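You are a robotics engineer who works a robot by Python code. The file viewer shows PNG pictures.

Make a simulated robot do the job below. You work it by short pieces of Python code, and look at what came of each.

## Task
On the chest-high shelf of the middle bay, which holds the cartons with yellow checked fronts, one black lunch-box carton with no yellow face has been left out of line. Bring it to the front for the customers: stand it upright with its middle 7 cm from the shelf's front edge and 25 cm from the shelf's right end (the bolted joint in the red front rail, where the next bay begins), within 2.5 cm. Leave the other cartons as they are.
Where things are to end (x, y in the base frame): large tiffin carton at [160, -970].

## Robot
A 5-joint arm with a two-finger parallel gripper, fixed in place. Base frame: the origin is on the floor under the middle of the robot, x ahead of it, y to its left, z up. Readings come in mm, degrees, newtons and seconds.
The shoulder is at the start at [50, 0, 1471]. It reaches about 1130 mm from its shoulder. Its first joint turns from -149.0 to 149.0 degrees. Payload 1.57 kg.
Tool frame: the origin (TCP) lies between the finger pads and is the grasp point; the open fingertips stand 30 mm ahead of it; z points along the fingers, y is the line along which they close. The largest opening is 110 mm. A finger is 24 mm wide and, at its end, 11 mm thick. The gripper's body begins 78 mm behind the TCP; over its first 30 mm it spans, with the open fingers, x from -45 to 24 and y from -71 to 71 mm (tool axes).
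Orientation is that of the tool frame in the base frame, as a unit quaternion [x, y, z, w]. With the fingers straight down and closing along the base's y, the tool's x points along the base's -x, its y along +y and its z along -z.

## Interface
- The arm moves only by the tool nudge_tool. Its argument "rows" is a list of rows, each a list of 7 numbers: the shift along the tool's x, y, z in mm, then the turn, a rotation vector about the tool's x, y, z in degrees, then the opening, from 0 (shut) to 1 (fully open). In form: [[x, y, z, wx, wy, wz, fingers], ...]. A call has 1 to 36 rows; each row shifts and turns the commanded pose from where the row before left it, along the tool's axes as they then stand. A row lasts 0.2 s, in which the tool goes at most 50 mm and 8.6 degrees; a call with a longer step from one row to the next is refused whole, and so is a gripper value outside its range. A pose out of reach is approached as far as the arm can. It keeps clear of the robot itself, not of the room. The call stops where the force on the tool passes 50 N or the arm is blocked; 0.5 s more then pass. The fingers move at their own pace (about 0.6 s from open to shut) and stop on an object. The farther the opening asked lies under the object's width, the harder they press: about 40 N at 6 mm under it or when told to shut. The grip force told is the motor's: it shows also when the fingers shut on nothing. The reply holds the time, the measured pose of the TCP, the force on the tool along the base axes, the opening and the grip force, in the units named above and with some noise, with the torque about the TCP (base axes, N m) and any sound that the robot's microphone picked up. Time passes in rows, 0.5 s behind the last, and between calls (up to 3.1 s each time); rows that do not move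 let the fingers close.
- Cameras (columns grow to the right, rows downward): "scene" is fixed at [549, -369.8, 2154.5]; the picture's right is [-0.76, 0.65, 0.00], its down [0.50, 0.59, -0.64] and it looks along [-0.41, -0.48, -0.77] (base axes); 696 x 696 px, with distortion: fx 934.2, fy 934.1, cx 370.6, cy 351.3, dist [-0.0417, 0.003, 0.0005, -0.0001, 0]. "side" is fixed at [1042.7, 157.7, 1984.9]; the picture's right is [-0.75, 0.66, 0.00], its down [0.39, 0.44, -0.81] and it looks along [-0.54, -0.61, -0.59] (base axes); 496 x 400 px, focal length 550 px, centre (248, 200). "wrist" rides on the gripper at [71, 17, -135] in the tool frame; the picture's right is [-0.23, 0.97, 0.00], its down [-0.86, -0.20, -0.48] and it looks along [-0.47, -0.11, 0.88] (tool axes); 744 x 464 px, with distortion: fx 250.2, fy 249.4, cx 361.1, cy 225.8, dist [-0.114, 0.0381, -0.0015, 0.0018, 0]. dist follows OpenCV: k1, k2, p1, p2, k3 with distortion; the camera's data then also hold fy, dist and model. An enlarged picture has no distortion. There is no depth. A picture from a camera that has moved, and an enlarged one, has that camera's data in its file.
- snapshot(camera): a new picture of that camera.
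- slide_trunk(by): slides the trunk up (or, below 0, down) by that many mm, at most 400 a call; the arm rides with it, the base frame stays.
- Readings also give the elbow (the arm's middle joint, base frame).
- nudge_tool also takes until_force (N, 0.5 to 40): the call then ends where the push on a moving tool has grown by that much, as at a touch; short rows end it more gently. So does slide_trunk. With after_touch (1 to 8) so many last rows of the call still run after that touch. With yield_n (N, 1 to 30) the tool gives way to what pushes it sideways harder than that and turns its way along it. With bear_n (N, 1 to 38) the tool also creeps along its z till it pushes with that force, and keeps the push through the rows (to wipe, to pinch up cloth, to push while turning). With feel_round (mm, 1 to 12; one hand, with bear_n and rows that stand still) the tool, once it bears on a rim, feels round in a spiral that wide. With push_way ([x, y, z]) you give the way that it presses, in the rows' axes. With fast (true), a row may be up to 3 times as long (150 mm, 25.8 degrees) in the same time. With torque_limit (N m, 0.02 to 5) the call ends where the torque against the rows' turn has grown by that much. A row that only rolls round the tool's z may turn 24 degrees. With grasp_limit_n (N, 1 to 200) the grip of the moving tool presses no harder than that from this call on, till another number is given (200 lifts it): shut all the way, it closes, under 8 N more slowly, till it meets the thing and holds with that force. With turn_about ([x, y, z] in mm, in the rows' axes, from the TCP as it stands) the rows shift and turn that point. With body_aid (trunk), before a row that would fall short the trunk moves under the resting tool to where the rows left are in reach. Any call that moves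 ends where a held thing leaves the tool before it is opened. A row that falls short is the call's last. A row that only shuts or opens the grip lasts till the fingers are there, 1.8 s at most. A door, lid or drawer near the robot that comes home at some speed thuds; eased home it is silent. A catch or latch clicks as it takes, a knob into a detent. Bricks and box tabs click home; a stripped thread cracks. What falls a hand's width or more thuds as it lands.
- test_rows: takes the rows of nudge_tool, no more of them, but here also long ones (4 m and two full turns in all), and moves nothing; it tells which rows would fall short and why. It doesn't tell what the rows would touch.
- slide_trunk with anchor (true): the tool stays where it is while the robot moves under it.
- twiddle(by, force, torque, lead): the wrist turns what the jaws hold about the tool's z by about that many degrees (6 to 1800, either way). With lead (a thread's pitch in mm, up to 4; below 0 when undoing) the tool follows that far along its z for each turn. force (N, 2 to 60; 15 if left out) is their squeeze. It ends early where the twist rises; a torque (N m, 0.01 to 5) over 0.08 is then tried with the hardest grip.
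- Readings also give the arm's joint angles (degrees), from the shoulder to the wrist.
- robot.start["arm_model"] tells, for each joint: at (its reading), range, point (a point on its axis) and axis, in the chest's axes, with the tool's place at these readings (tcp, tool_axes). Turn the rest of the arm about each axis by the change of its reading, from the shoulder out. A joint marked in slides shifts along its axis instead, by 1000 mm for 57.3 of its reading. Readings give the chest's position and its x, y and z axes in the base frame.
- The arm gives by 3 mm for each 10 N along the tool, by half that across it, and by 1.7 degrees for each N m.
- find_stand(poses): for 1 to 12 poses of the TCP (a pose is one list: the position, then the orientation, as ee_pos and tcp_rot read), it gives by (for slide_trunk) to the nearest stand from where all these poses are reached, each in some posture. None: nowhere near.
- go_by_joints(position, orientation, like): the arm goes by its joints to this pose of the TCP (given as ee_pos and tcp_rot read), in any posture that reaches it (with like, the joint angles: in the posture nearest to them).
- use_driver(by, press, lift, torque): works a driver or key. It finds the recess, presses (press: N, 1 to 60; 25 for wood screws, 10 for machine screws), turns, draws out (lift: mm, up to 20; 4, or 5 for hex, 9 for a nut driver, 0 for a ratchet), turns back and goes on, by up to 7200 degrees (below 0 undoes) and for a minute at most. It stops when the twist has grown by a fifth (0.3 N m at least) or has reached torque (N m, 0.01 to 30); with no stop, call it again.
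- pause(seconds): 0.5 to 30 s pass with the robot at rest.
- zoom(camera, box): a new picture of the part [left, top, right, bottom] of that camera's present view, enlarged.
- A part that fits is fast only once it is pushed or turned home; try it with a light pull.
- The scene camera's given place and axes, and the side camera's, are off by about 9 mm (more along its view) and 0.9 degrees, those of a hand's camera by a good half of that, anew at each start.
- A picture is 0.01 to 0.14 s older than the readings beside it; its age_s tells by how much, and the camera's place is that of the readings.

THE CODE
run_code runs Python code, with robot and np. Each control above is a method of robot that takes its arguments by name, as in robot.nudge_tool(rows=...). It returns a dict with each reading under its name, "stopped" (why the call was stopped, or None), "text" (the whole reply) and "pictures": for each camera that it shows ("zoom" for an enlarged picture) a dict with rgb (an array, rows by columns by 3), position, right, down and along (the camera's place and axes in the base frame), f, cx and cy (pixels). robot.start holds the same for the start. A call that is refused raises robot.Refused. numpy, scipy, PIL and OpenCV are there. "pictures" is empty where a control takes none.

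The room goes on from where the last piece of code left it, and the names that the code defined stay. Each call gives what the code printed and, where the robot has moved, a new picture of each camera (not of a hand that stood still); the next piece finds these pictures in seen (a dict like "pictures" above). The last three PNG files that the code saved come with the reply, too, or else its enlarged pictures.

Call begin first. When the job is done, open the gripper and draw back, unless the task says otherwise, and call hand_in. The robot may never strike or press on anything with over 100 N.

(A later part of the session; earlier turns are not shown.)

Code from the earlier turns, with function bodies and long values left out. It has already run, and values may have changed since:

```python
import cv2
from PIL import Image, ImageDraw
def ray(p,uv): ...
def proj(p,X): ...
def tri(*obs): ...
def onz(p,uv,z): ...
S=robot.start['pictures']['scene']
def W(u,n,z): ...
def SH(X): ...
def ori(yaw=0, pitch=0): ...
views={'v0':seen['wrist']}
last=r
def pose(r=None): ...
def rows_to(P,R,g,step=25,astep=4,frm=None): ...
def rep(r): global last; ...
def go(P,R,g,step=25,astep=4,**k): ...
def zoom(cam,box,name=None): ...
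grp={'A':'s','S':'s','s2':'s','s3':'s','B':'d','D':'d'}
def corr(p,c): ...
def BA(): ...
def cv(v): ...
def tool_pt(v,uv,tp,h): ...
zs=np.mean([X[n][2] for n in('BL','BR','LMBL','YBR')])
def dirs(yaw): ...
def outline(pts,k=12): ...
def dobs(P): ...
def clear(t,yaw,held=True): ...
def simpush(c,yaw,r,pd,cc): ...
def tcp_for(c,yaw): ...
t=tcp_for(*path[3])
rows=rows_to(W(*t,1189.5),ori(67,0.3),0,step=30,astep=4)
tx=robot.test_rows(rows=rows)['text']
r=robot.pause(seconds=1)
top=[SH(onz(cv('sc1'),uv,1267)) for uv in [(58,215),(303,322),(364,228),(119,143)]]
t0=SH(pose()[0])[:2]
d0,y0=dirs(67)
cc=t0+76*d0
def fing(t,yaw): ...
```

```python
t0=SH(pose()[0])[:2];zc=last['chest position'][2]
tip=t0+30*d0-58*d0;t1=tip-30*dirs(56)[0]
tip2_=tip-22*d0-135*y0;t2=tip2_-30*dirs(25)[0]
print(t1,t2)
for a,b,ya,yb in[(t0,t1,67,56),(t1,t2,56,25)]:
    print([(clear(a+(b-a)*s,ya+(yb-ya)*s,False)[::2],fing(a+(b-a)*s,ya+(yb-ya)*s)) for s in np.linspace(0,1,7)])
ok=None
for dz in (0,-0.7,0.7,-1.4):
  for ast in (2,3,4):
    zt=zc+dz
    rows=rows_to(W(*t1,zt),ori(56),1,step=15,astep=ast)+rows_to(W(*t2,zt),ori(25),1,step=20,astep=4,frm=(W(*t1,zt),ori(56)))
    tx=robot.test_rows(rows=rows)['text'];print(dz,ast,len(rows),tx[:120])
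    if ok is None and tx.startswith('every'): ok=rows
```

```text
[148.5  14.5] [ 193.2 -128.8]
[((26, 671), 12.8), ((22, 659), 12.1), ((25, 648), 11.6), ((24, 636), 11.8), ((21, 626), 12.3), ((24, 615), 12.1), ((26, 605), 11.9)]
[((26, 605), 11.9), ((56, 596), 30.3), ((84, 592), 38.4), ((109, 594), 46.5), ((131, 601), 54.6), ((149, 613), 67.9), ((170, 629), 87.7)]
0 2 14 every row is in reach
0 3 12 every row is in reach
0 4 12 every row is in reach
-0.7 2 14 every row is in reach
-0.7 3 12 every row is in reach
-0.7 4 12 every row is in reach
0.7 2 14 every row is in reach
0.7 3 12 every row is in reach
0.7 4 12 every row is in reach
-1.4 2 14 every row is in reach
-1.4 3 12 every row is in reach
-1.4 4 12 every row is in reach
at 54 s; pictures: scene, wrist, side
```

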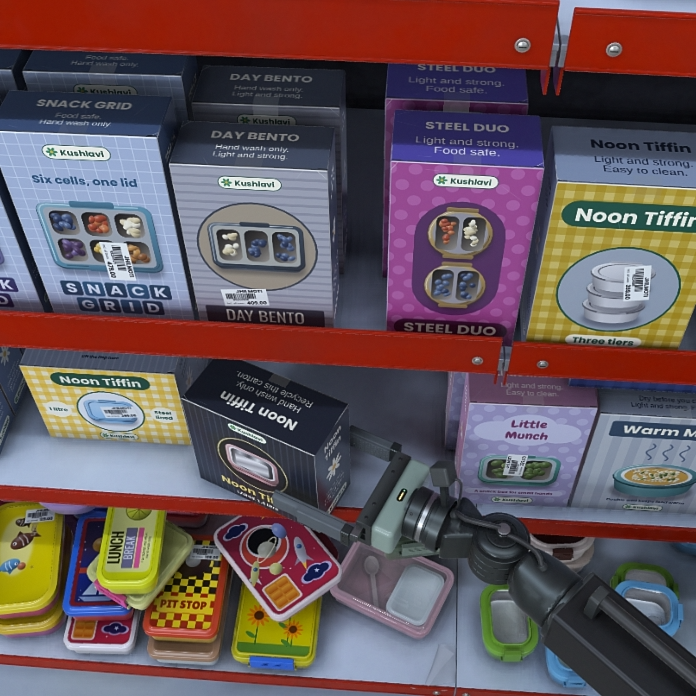

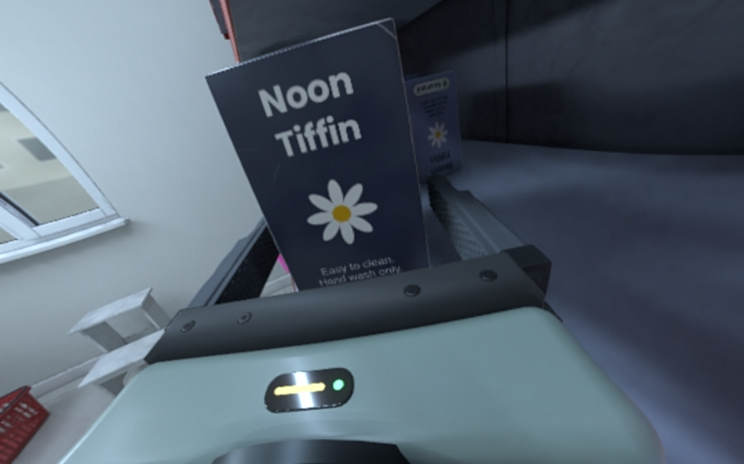

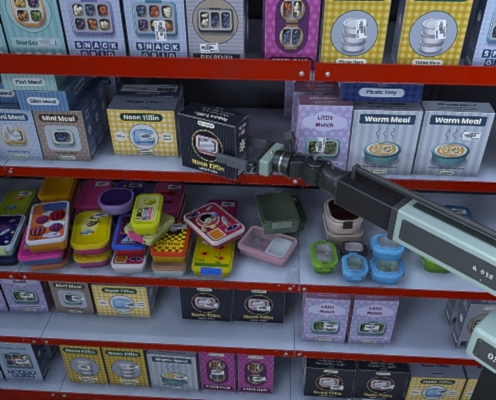

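```python
rep(robot.nudge_tool(rows=ok))
if not last['stopped'] and SH(last['ee_pos'])[1]<-100:
    go(W(250,-100,last['chest position'][2]),ori(0),1,step=20)
    rep(robot.slide_trunk(by=-48))
    zoom('wrist',[130,0,530,290],'c1')
    grp['sc2']='s';zoom('scene',[150,330,410,590],'sc2')
```

```text
stop None | unz [ 190.6 -128.4 1174.1] yaw 25.1 pitch 0.0 roll 0.6 F(unz) [ 0.6 -0.3  0.5] T [0.0, -0.01, -0.02] w 109.9 0.1 q [59.4, 0.0, 0.0, 6.2, -90.0, -50.7, -90.5]
stop None | unz [ 250.2 -101.1 1175.5] yaw -0.3 pitch -0.0 roll 0.0 F(unz) [-0.1 -1.6  0.1] T [0.02, -0.01, -0.03] w 109.9 0.0 q [57.0, 0.0, 0.0, 15.2, -90.0, -78.2, -90.1]
stop None | unz [ 250.7 -100.7 1126.2] yaw -0.1 pitch -0.0 roll 0.2 F(unz) [-0.4 -0.6  0. ] T [-0.01, 0.0, 0.01] w 109.9 0.0 q [57.0, 0.0, 0.0, 15.2, -90.0, -78.2, -90.1]
at 62 s; pictures: scene, wrist, side, 106_zoom.png, 107_zoom.png
```

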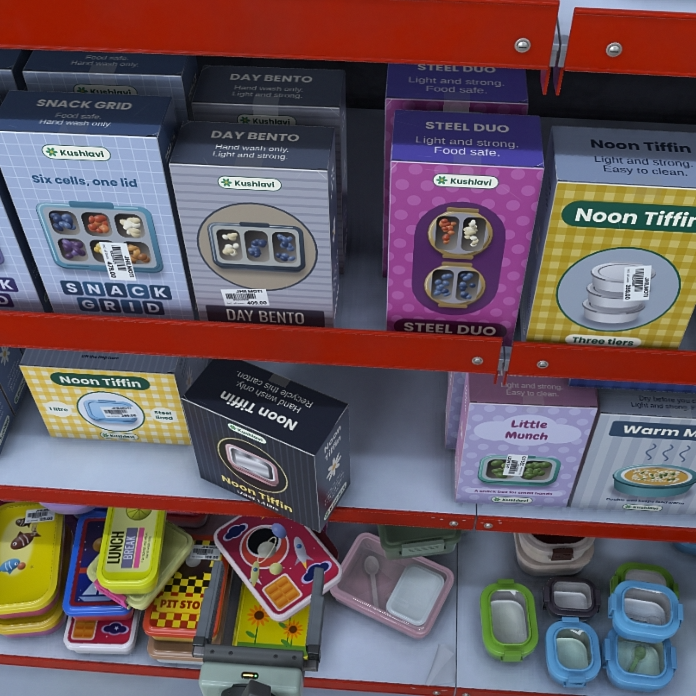

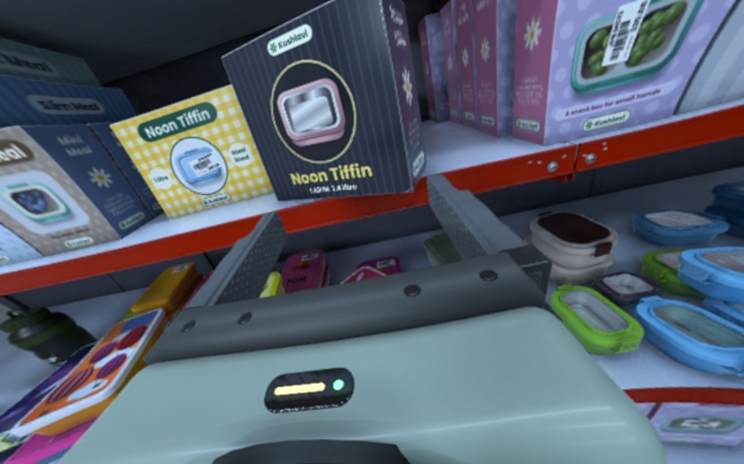

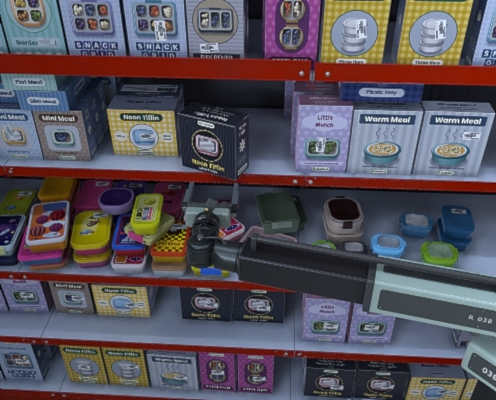

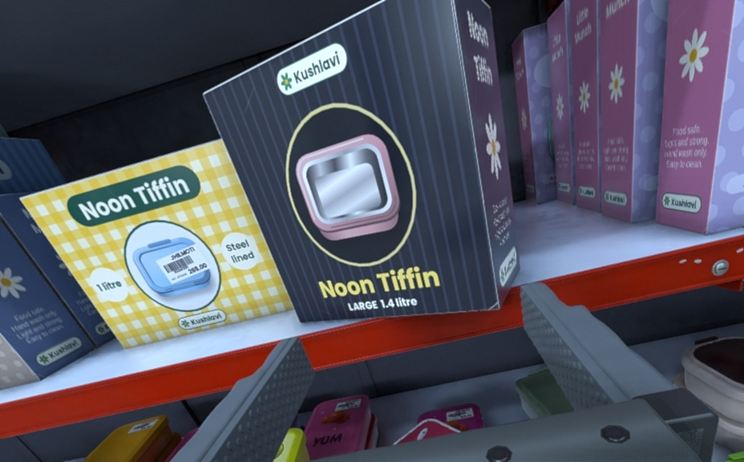

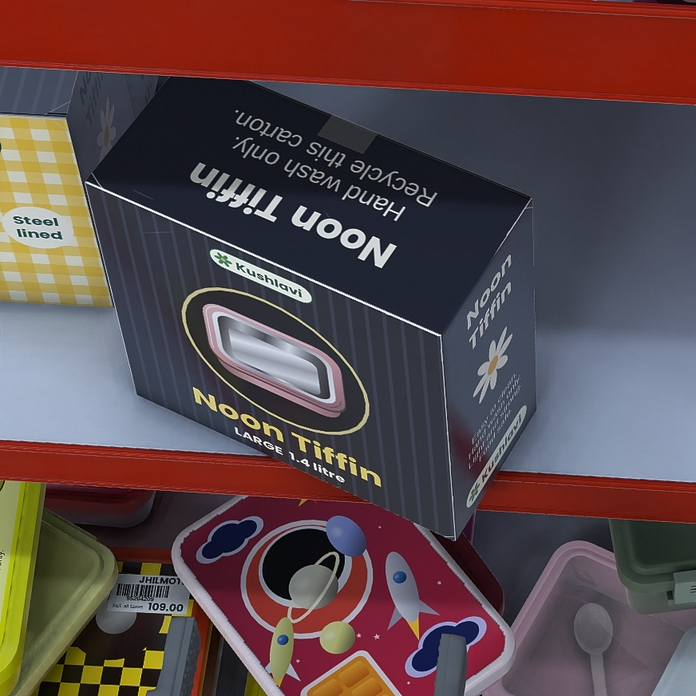

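```python
def carton(v,bl,br,z=None):
    a=SH(onz(cv(v),bl,z or zs))[:2];b=SH(onz(cv(v),br,z or zs))[:2]
    d=(a-b)/np.linalg.norm(a-b);y=np.array([-d[1],d[0]]);c=(a+b)/2+42*y
    print(v,'L',a,'R',b,'len %.1f'%np.linalg.norm(a-b),'centre',c,'yaw %.1f'%np.degrees(np.arctan2(d[0],d[1])),'base',W(*c,0)[:2]);return c
carton('sc2',(136,394),(454,540));carton('sc2',(86,181),(441,335),1267);carton('c1',(298,321),(500,309))
zp=last['chest position'][2]
go(W(275,-42,zp),ori(0),1,step=12)
go(W(275,-27,zp),ori(0),1,step=3,until_force=10)
go(W(259,2,zp),ori(0),1,step=3,until_force=10)
grp['sc3']='s';zoom('scene',[150,330,410,590],'sc3')
```

```text
sc2 L [363.4  67.4] R [197.7  -1.9] len 179.7 centre [264.3  71.5] yaw 67.3 base [ 196.4 -957.5]
sc2 L [363.8  69.8] R [197.8   0.3] len 179.9 centre [264.6  73.8] yaw 67.3 base [ 194.9 -959.3]
c1 L [366.8  73.5] R [198.    0.6] len 183.9 centre [265.8  75.6] yaw 66.6 base [ 194.4 -961.4]
stop None | unz [ 275.8  -41.3 1127.5] yaw -0.2 pitch -0.0 roll 0.1 F(unz) [ 0.3  0.1 -0.3] T [-0.02, 0.0, -0.04] w 109.9 0.1 q [60.6, 0.0, 0.0, 17.4, -90.0, -74.6, -90.1]
stop None | unz [ 274.4  -27.6 1127.5] yaw 0.1 pitch -0.1 roll -0.1 F(unz) [ 1.1 -0.1  0.4] T [0.06, 0.01, -0.04] w 109.8 0.2 q [61.6, 0.0, 0.0, 17.5, -90.1, -73.4, -89.8]
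stop None | unz [ 260.     1.6 1127.5] yaw -0.0 pitch -0.1 roll -0.0 F(unz) [-0.1 -1.   1.9] T [0.08, 0.11, -0.08] w 109.9 0.1 q [63.9, 0.0, 0.0, 17.2, -90.1, -71.2, -89.9]
at 67 s; pictures: scene, wrist, side, 112_zoom.png
```

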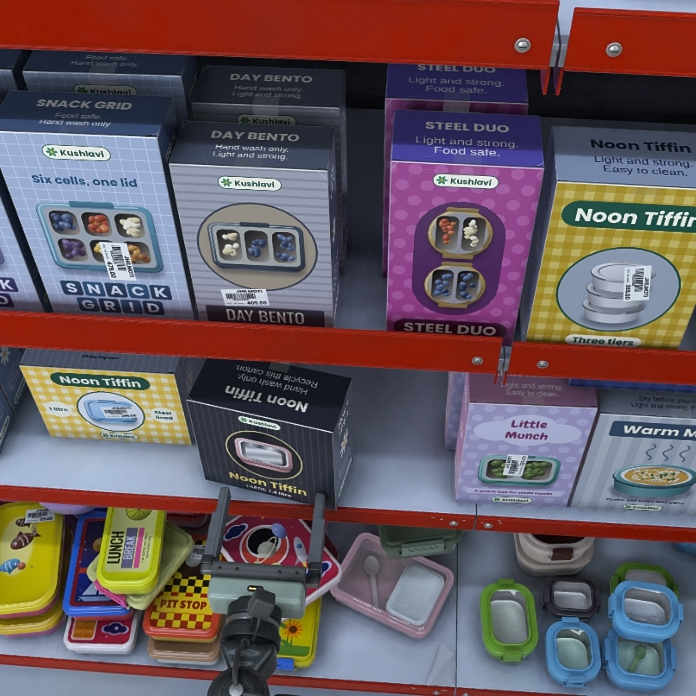

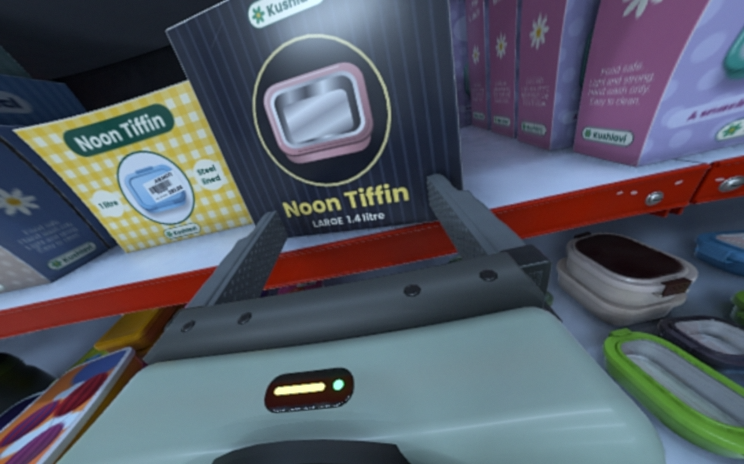

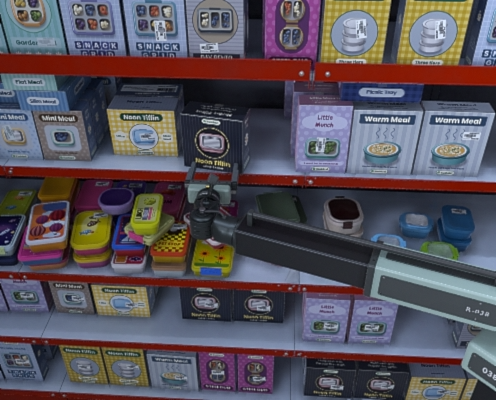

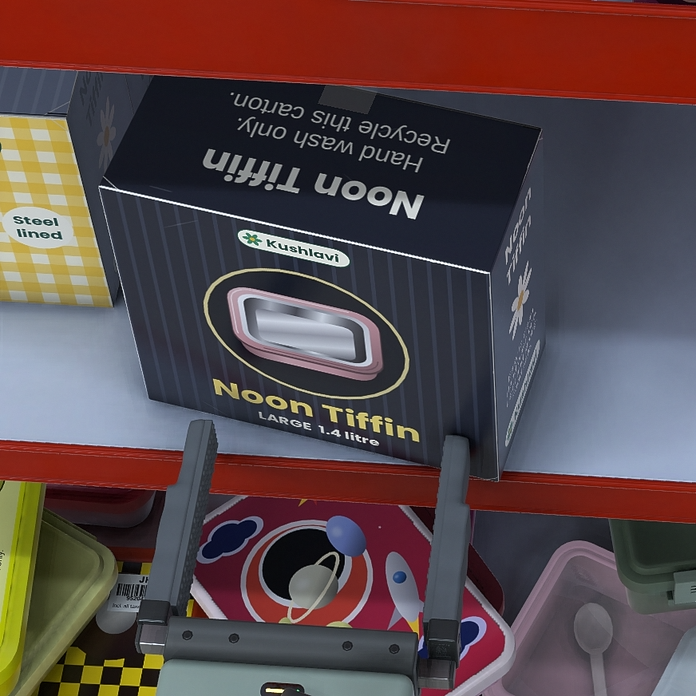

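```python
carton('sc3',(149,398),(498,481));carton('sc3',(101,186),(490,272),1267)
go(W(244,30,zp),ori(0),1,step=3,until_force=10)
grp['sc4']='s';zoom('scene',[150,330,410,590],'sc4')
```

```text
sc3 L [356.6  65.6] R [179.8  31.6] len 180.1 centre [260.3  89.8] yaw 79.1 base [ 180.5 -967.5]
sc3 L [356.6  67.6] R [180.2  34.3] len 179.5 centre [260.6  92.2] yaw 79.3 base [ 179.1 -969.5]
stop None | unz [ 243.8   29.3 1126.2] yaw -0.3 pitch -0.0 roll 0.0 F(unz) [ 0.6 -1.3  0.5] T [0.03, 0.0, -0.08] w 109.8 0.0 q [66.2, 0.0, 0.0, 16.9, -90.0, -69.0, -90.0]
at 70 s; pictures: scene, wrist, side, 115_zoom.png
```

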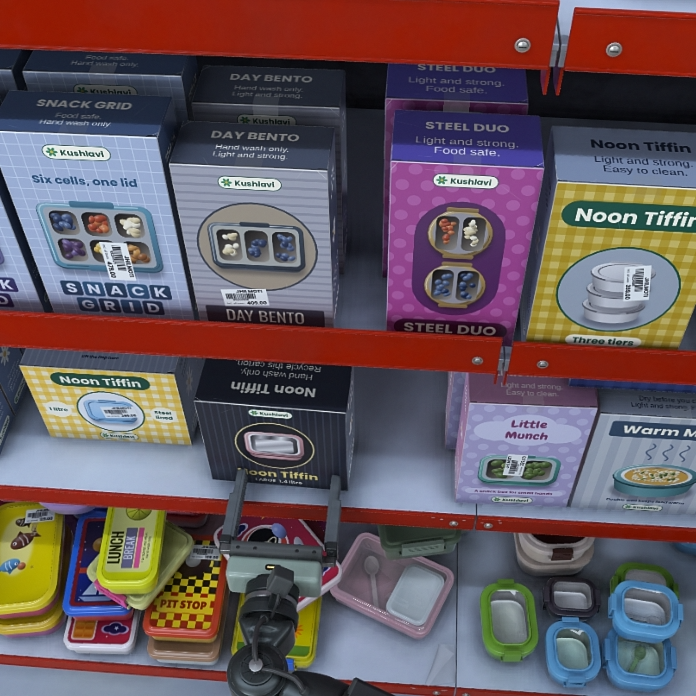

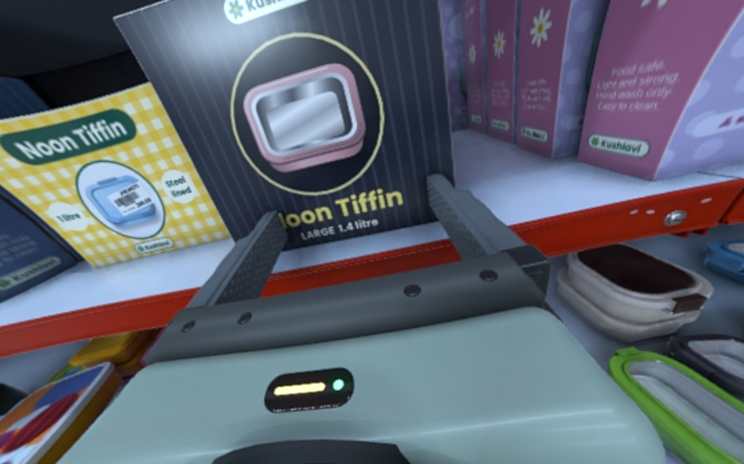

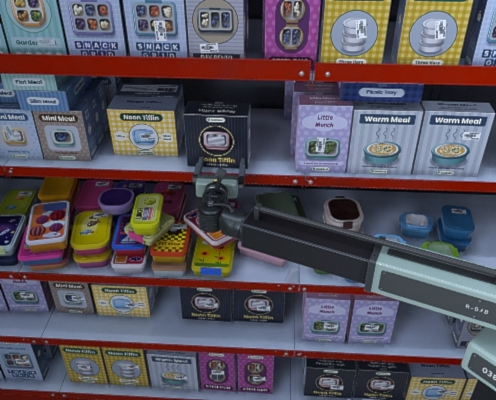

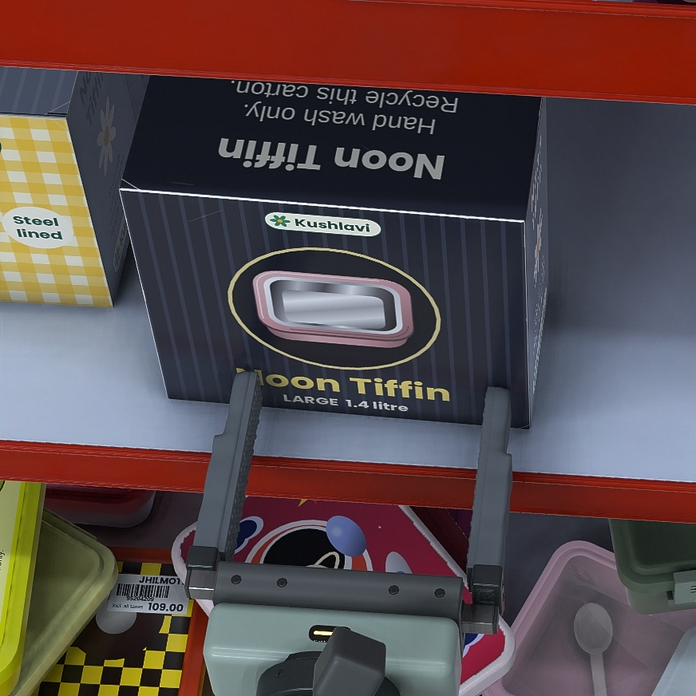

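```python
carton('sc4',(168,398),(528,428));carton('sc4',(120,188),(524,220),1267)
go(W(240,35,zp),ori(0),1,step=2,until_force=10)
p=SH(last['ee_pos'])
go(W(p[0],0,zp),ori(0),1,step=8)
go(W(200,-130,zp),ori(0),1,step=20)
rep(robot.slide_trunk(by=80))
zoom('wrist',[170,20,600,300],'c2')
grp['sc5']='s';zoom('scene',[170,290,510,630],'sc5')
```

```text
sc4 L [347.2  66.3] R [167.8  62.4] len 179.4 centre [256.6 106.3] yaw 88.7 base [ 166.3 -976.6]
sc4 L [348.   67.1] R [167.9  63.1] len 180.1 centre [257.  107.1] yaw 88.7 base [ 166.  -977.5]
stop None | unz [ 239.4   36.1 1128. ] yaw 0.3 pitch 0.1 roll 0.0 F(unz) [-0.2 -1.2  0.1] T [-0.03, -0.04, -0.09] w 109.9 0.2 q [66.7, 0.0, 0.0, 16.7, -90.0, -67.9, -90.0]
stop None | unz [ 237.9   -0.1 1127.4] yaw -0.3 pitch 0.1 roll -0.0 F(unz) [-1.  -0.8 -0.6] T [0.02, 0.01, -0.01] w 109.9 0.1 q [64.3, 0.0, 0.0, 16.0, -89.9, -70.8, -90.0]
stop None | unz [ 201.3 -129.  1128.2] yaw 0.1 pitch 0.1 roll -0.1 F(unz) [-0.2  0.5  0.1] T [0.01, -0.03, 0.0] w 109.9 0.0 q [55.6, 0.0, 0.0, 12.0, -89.9, -79.3, -90.0]
stop None | unz [ 200.3 -128.4 1206.2] yaw 0.0 pitch 0.1 roll -0.0 F(unz) [-0.7 -0.6  0.1] T [0.02, -0.01, -0.03] w 109.9 0.1 q [55.7, 0.0, 0.0, 12.0, -89.9, -79.3, -90.0]
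at 76 s; pictures: scene, wrist, side, 121_zoom.png, 122_zoom.png
```

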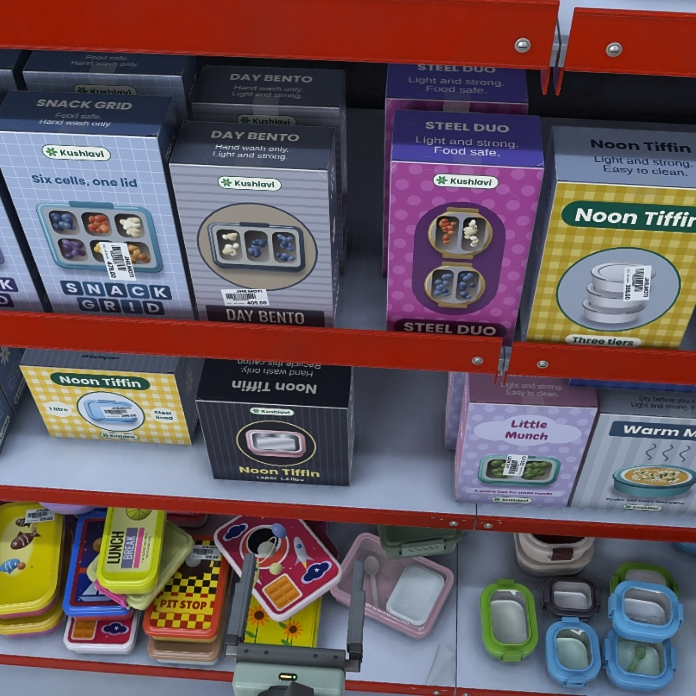

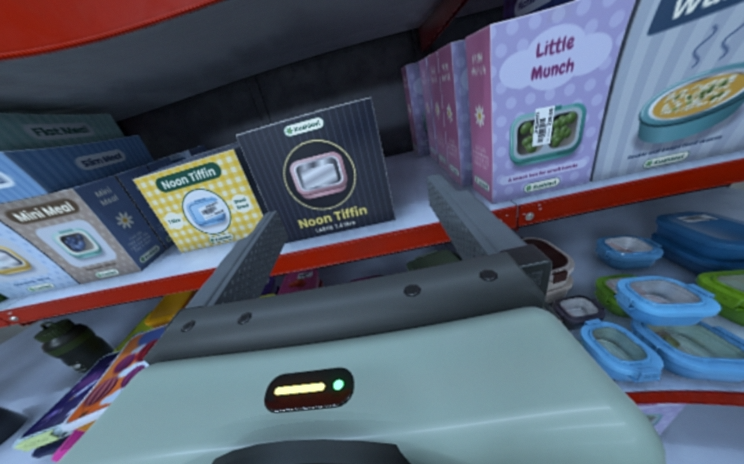

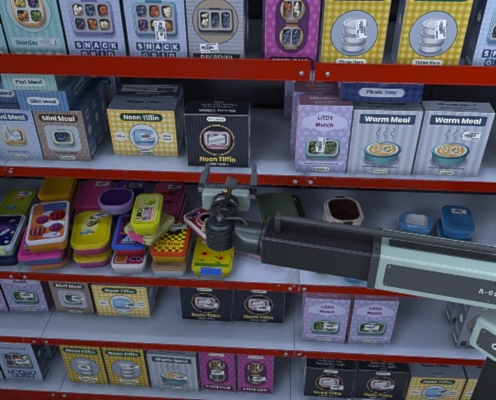

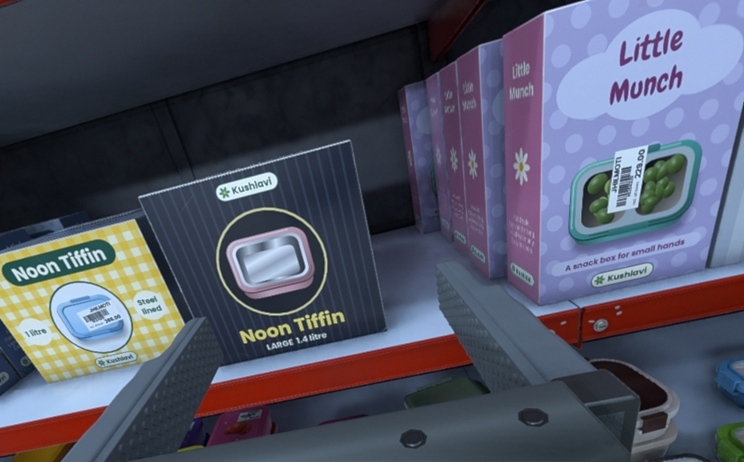

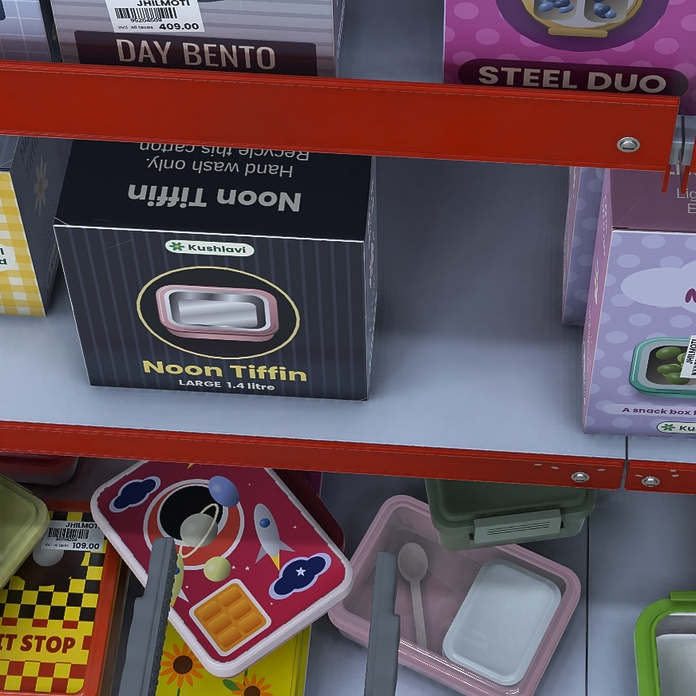

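```python
c=carton('sc5',(90,385),(367,400));carton('sc5',(54,224),(364,241),1267);carton('c2',(139,197),(350,140),1267)
j=SH(onz(cv('sc5'),(626,460),zs));e=SH(onz(cv('sc5'),(220,433),zs));print('joint',j,'edge',e,'from joint',c[0]-j[0],'from edge',c[1]-e[1])
go(W(200,-330,last['chest position'][2]),ori(0),1,step=25)
rep(robot.pause(seconds=5))
now=robot.snapshot(camera='scene')['pictures']['scene']['rgb']
df=np.abs(cv2.GaussianBlur(now,(5,5),0).astype(int)-cv2.GaussianBlur(S['rgb'],(5,5),0)).max(2)
Image.fromarray(np.clip(df*4,0,255).astype('uint8')).save('diff.png')
```

```text
sc5 L [345.8  67.1] R [165.7  69.1] len 180.2 centre [256.2 110.1] yaw 90.7 base [ 163.3 -979. ]
sc5 L [346.4  68.3] R [166.   69.6] len 180.5 centre [256.5 110.9] yaw 90.4 base [ 163.  -979.8]
c2 L [342.5  58.7] R [165.4 133.8] len 192.3 centre [270.3 134.9] yaw 113.0 base [  155.8 -1006.5]
joint [  -1.2   37.3 1095.8] edge [ 257.    37.7 1095.8] from joint 257.4710282985312 from edge 72.36386968265397
stop None | unz [ 198.4 -331.1 1207.1] yaw 0.1 pitch -0.0 roll 0.0 F(unz) [ 0.6  0.6 -0.2] T [-0.02, -0.02, 0.02] w 109.9 0.1 q [39.6, 0.0, 0.0, 11.3, -89.9, -95.2, -90.0]
stop None | unz [ 198.6 -330.9 1207.1] yaw 0.1 pitch 0.1 roll -0.1 F(unz) [0.1 0.6 0.7] T [0.01, -0.02, -0.03] w 109.9 0.1 q [39.7, 0.0, 0.0, 11.3, -89.9, -95.2, -90.0]
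at 83 s; pictures: scene, wrist, side, diff.png
```

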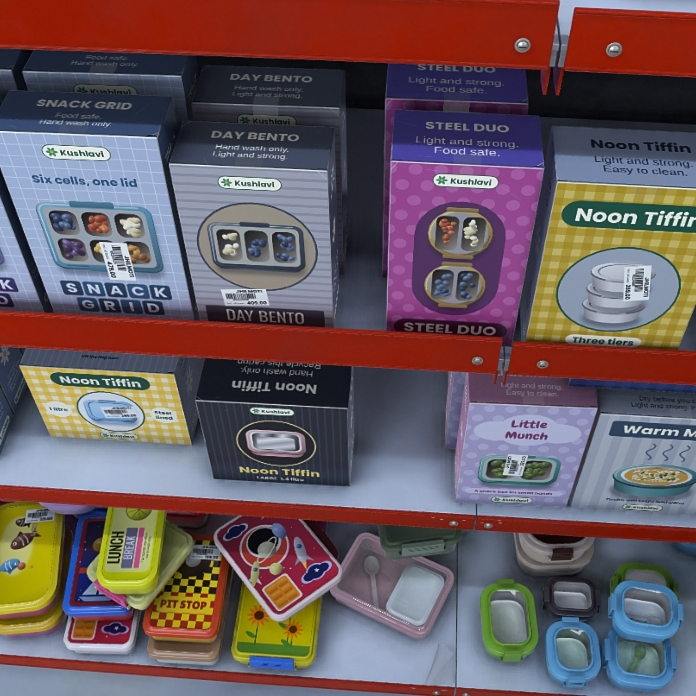

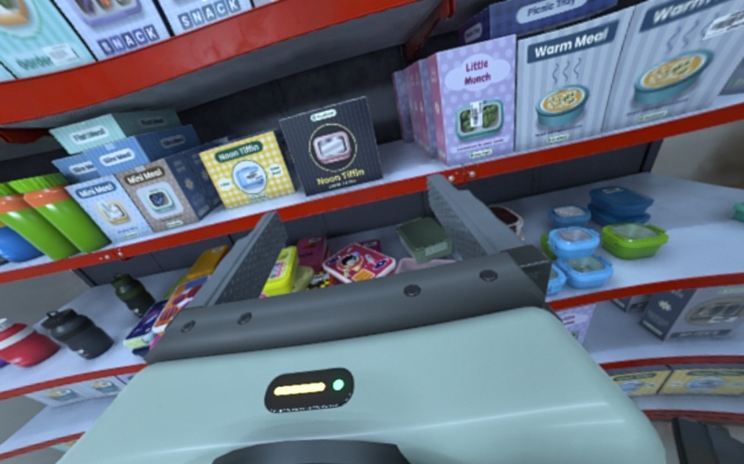

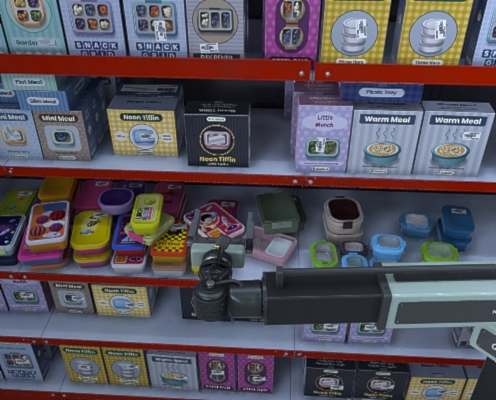

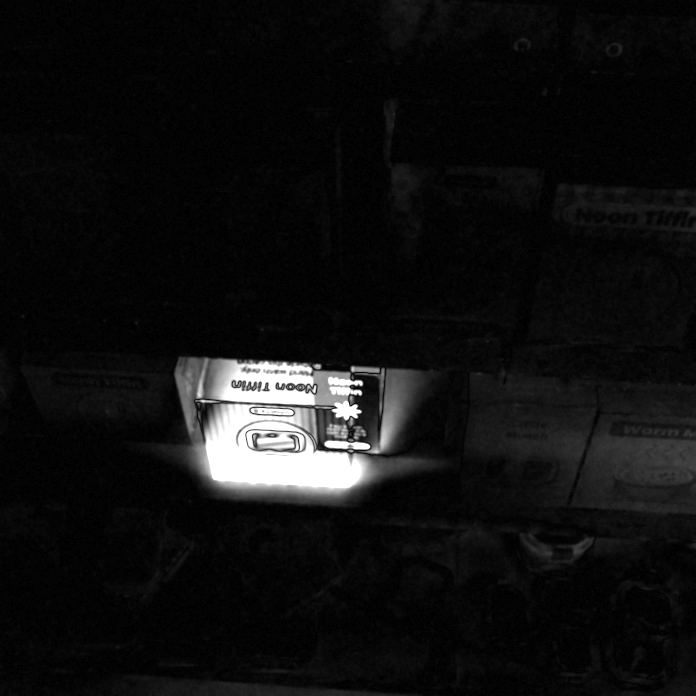

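```python
print('wrist cam z',views['c2']['position'][2])
for n,a,b in [('TL',(54,224),(139,197)),('TR',(364,241),(350,140)),('BR',(367,400),(387,330))]:
    P,res=tri((cv('sc5'),a),(cv('c2'),b));print(n,SH(P),res)
```

```text
wrist cam z 1278.5
TL [ 346.8   68.2 1266.8] [0.4, 0.4]
TR [ 166.9   68.8 1268.2] [1.0, 1.0]
BR [ 166.1   68.6 1096.8] [0.5, 0.5]
at 83 s; pictures: none, as the robot has not moved
```

Request:
hand_in()

```text
Handed in.
```

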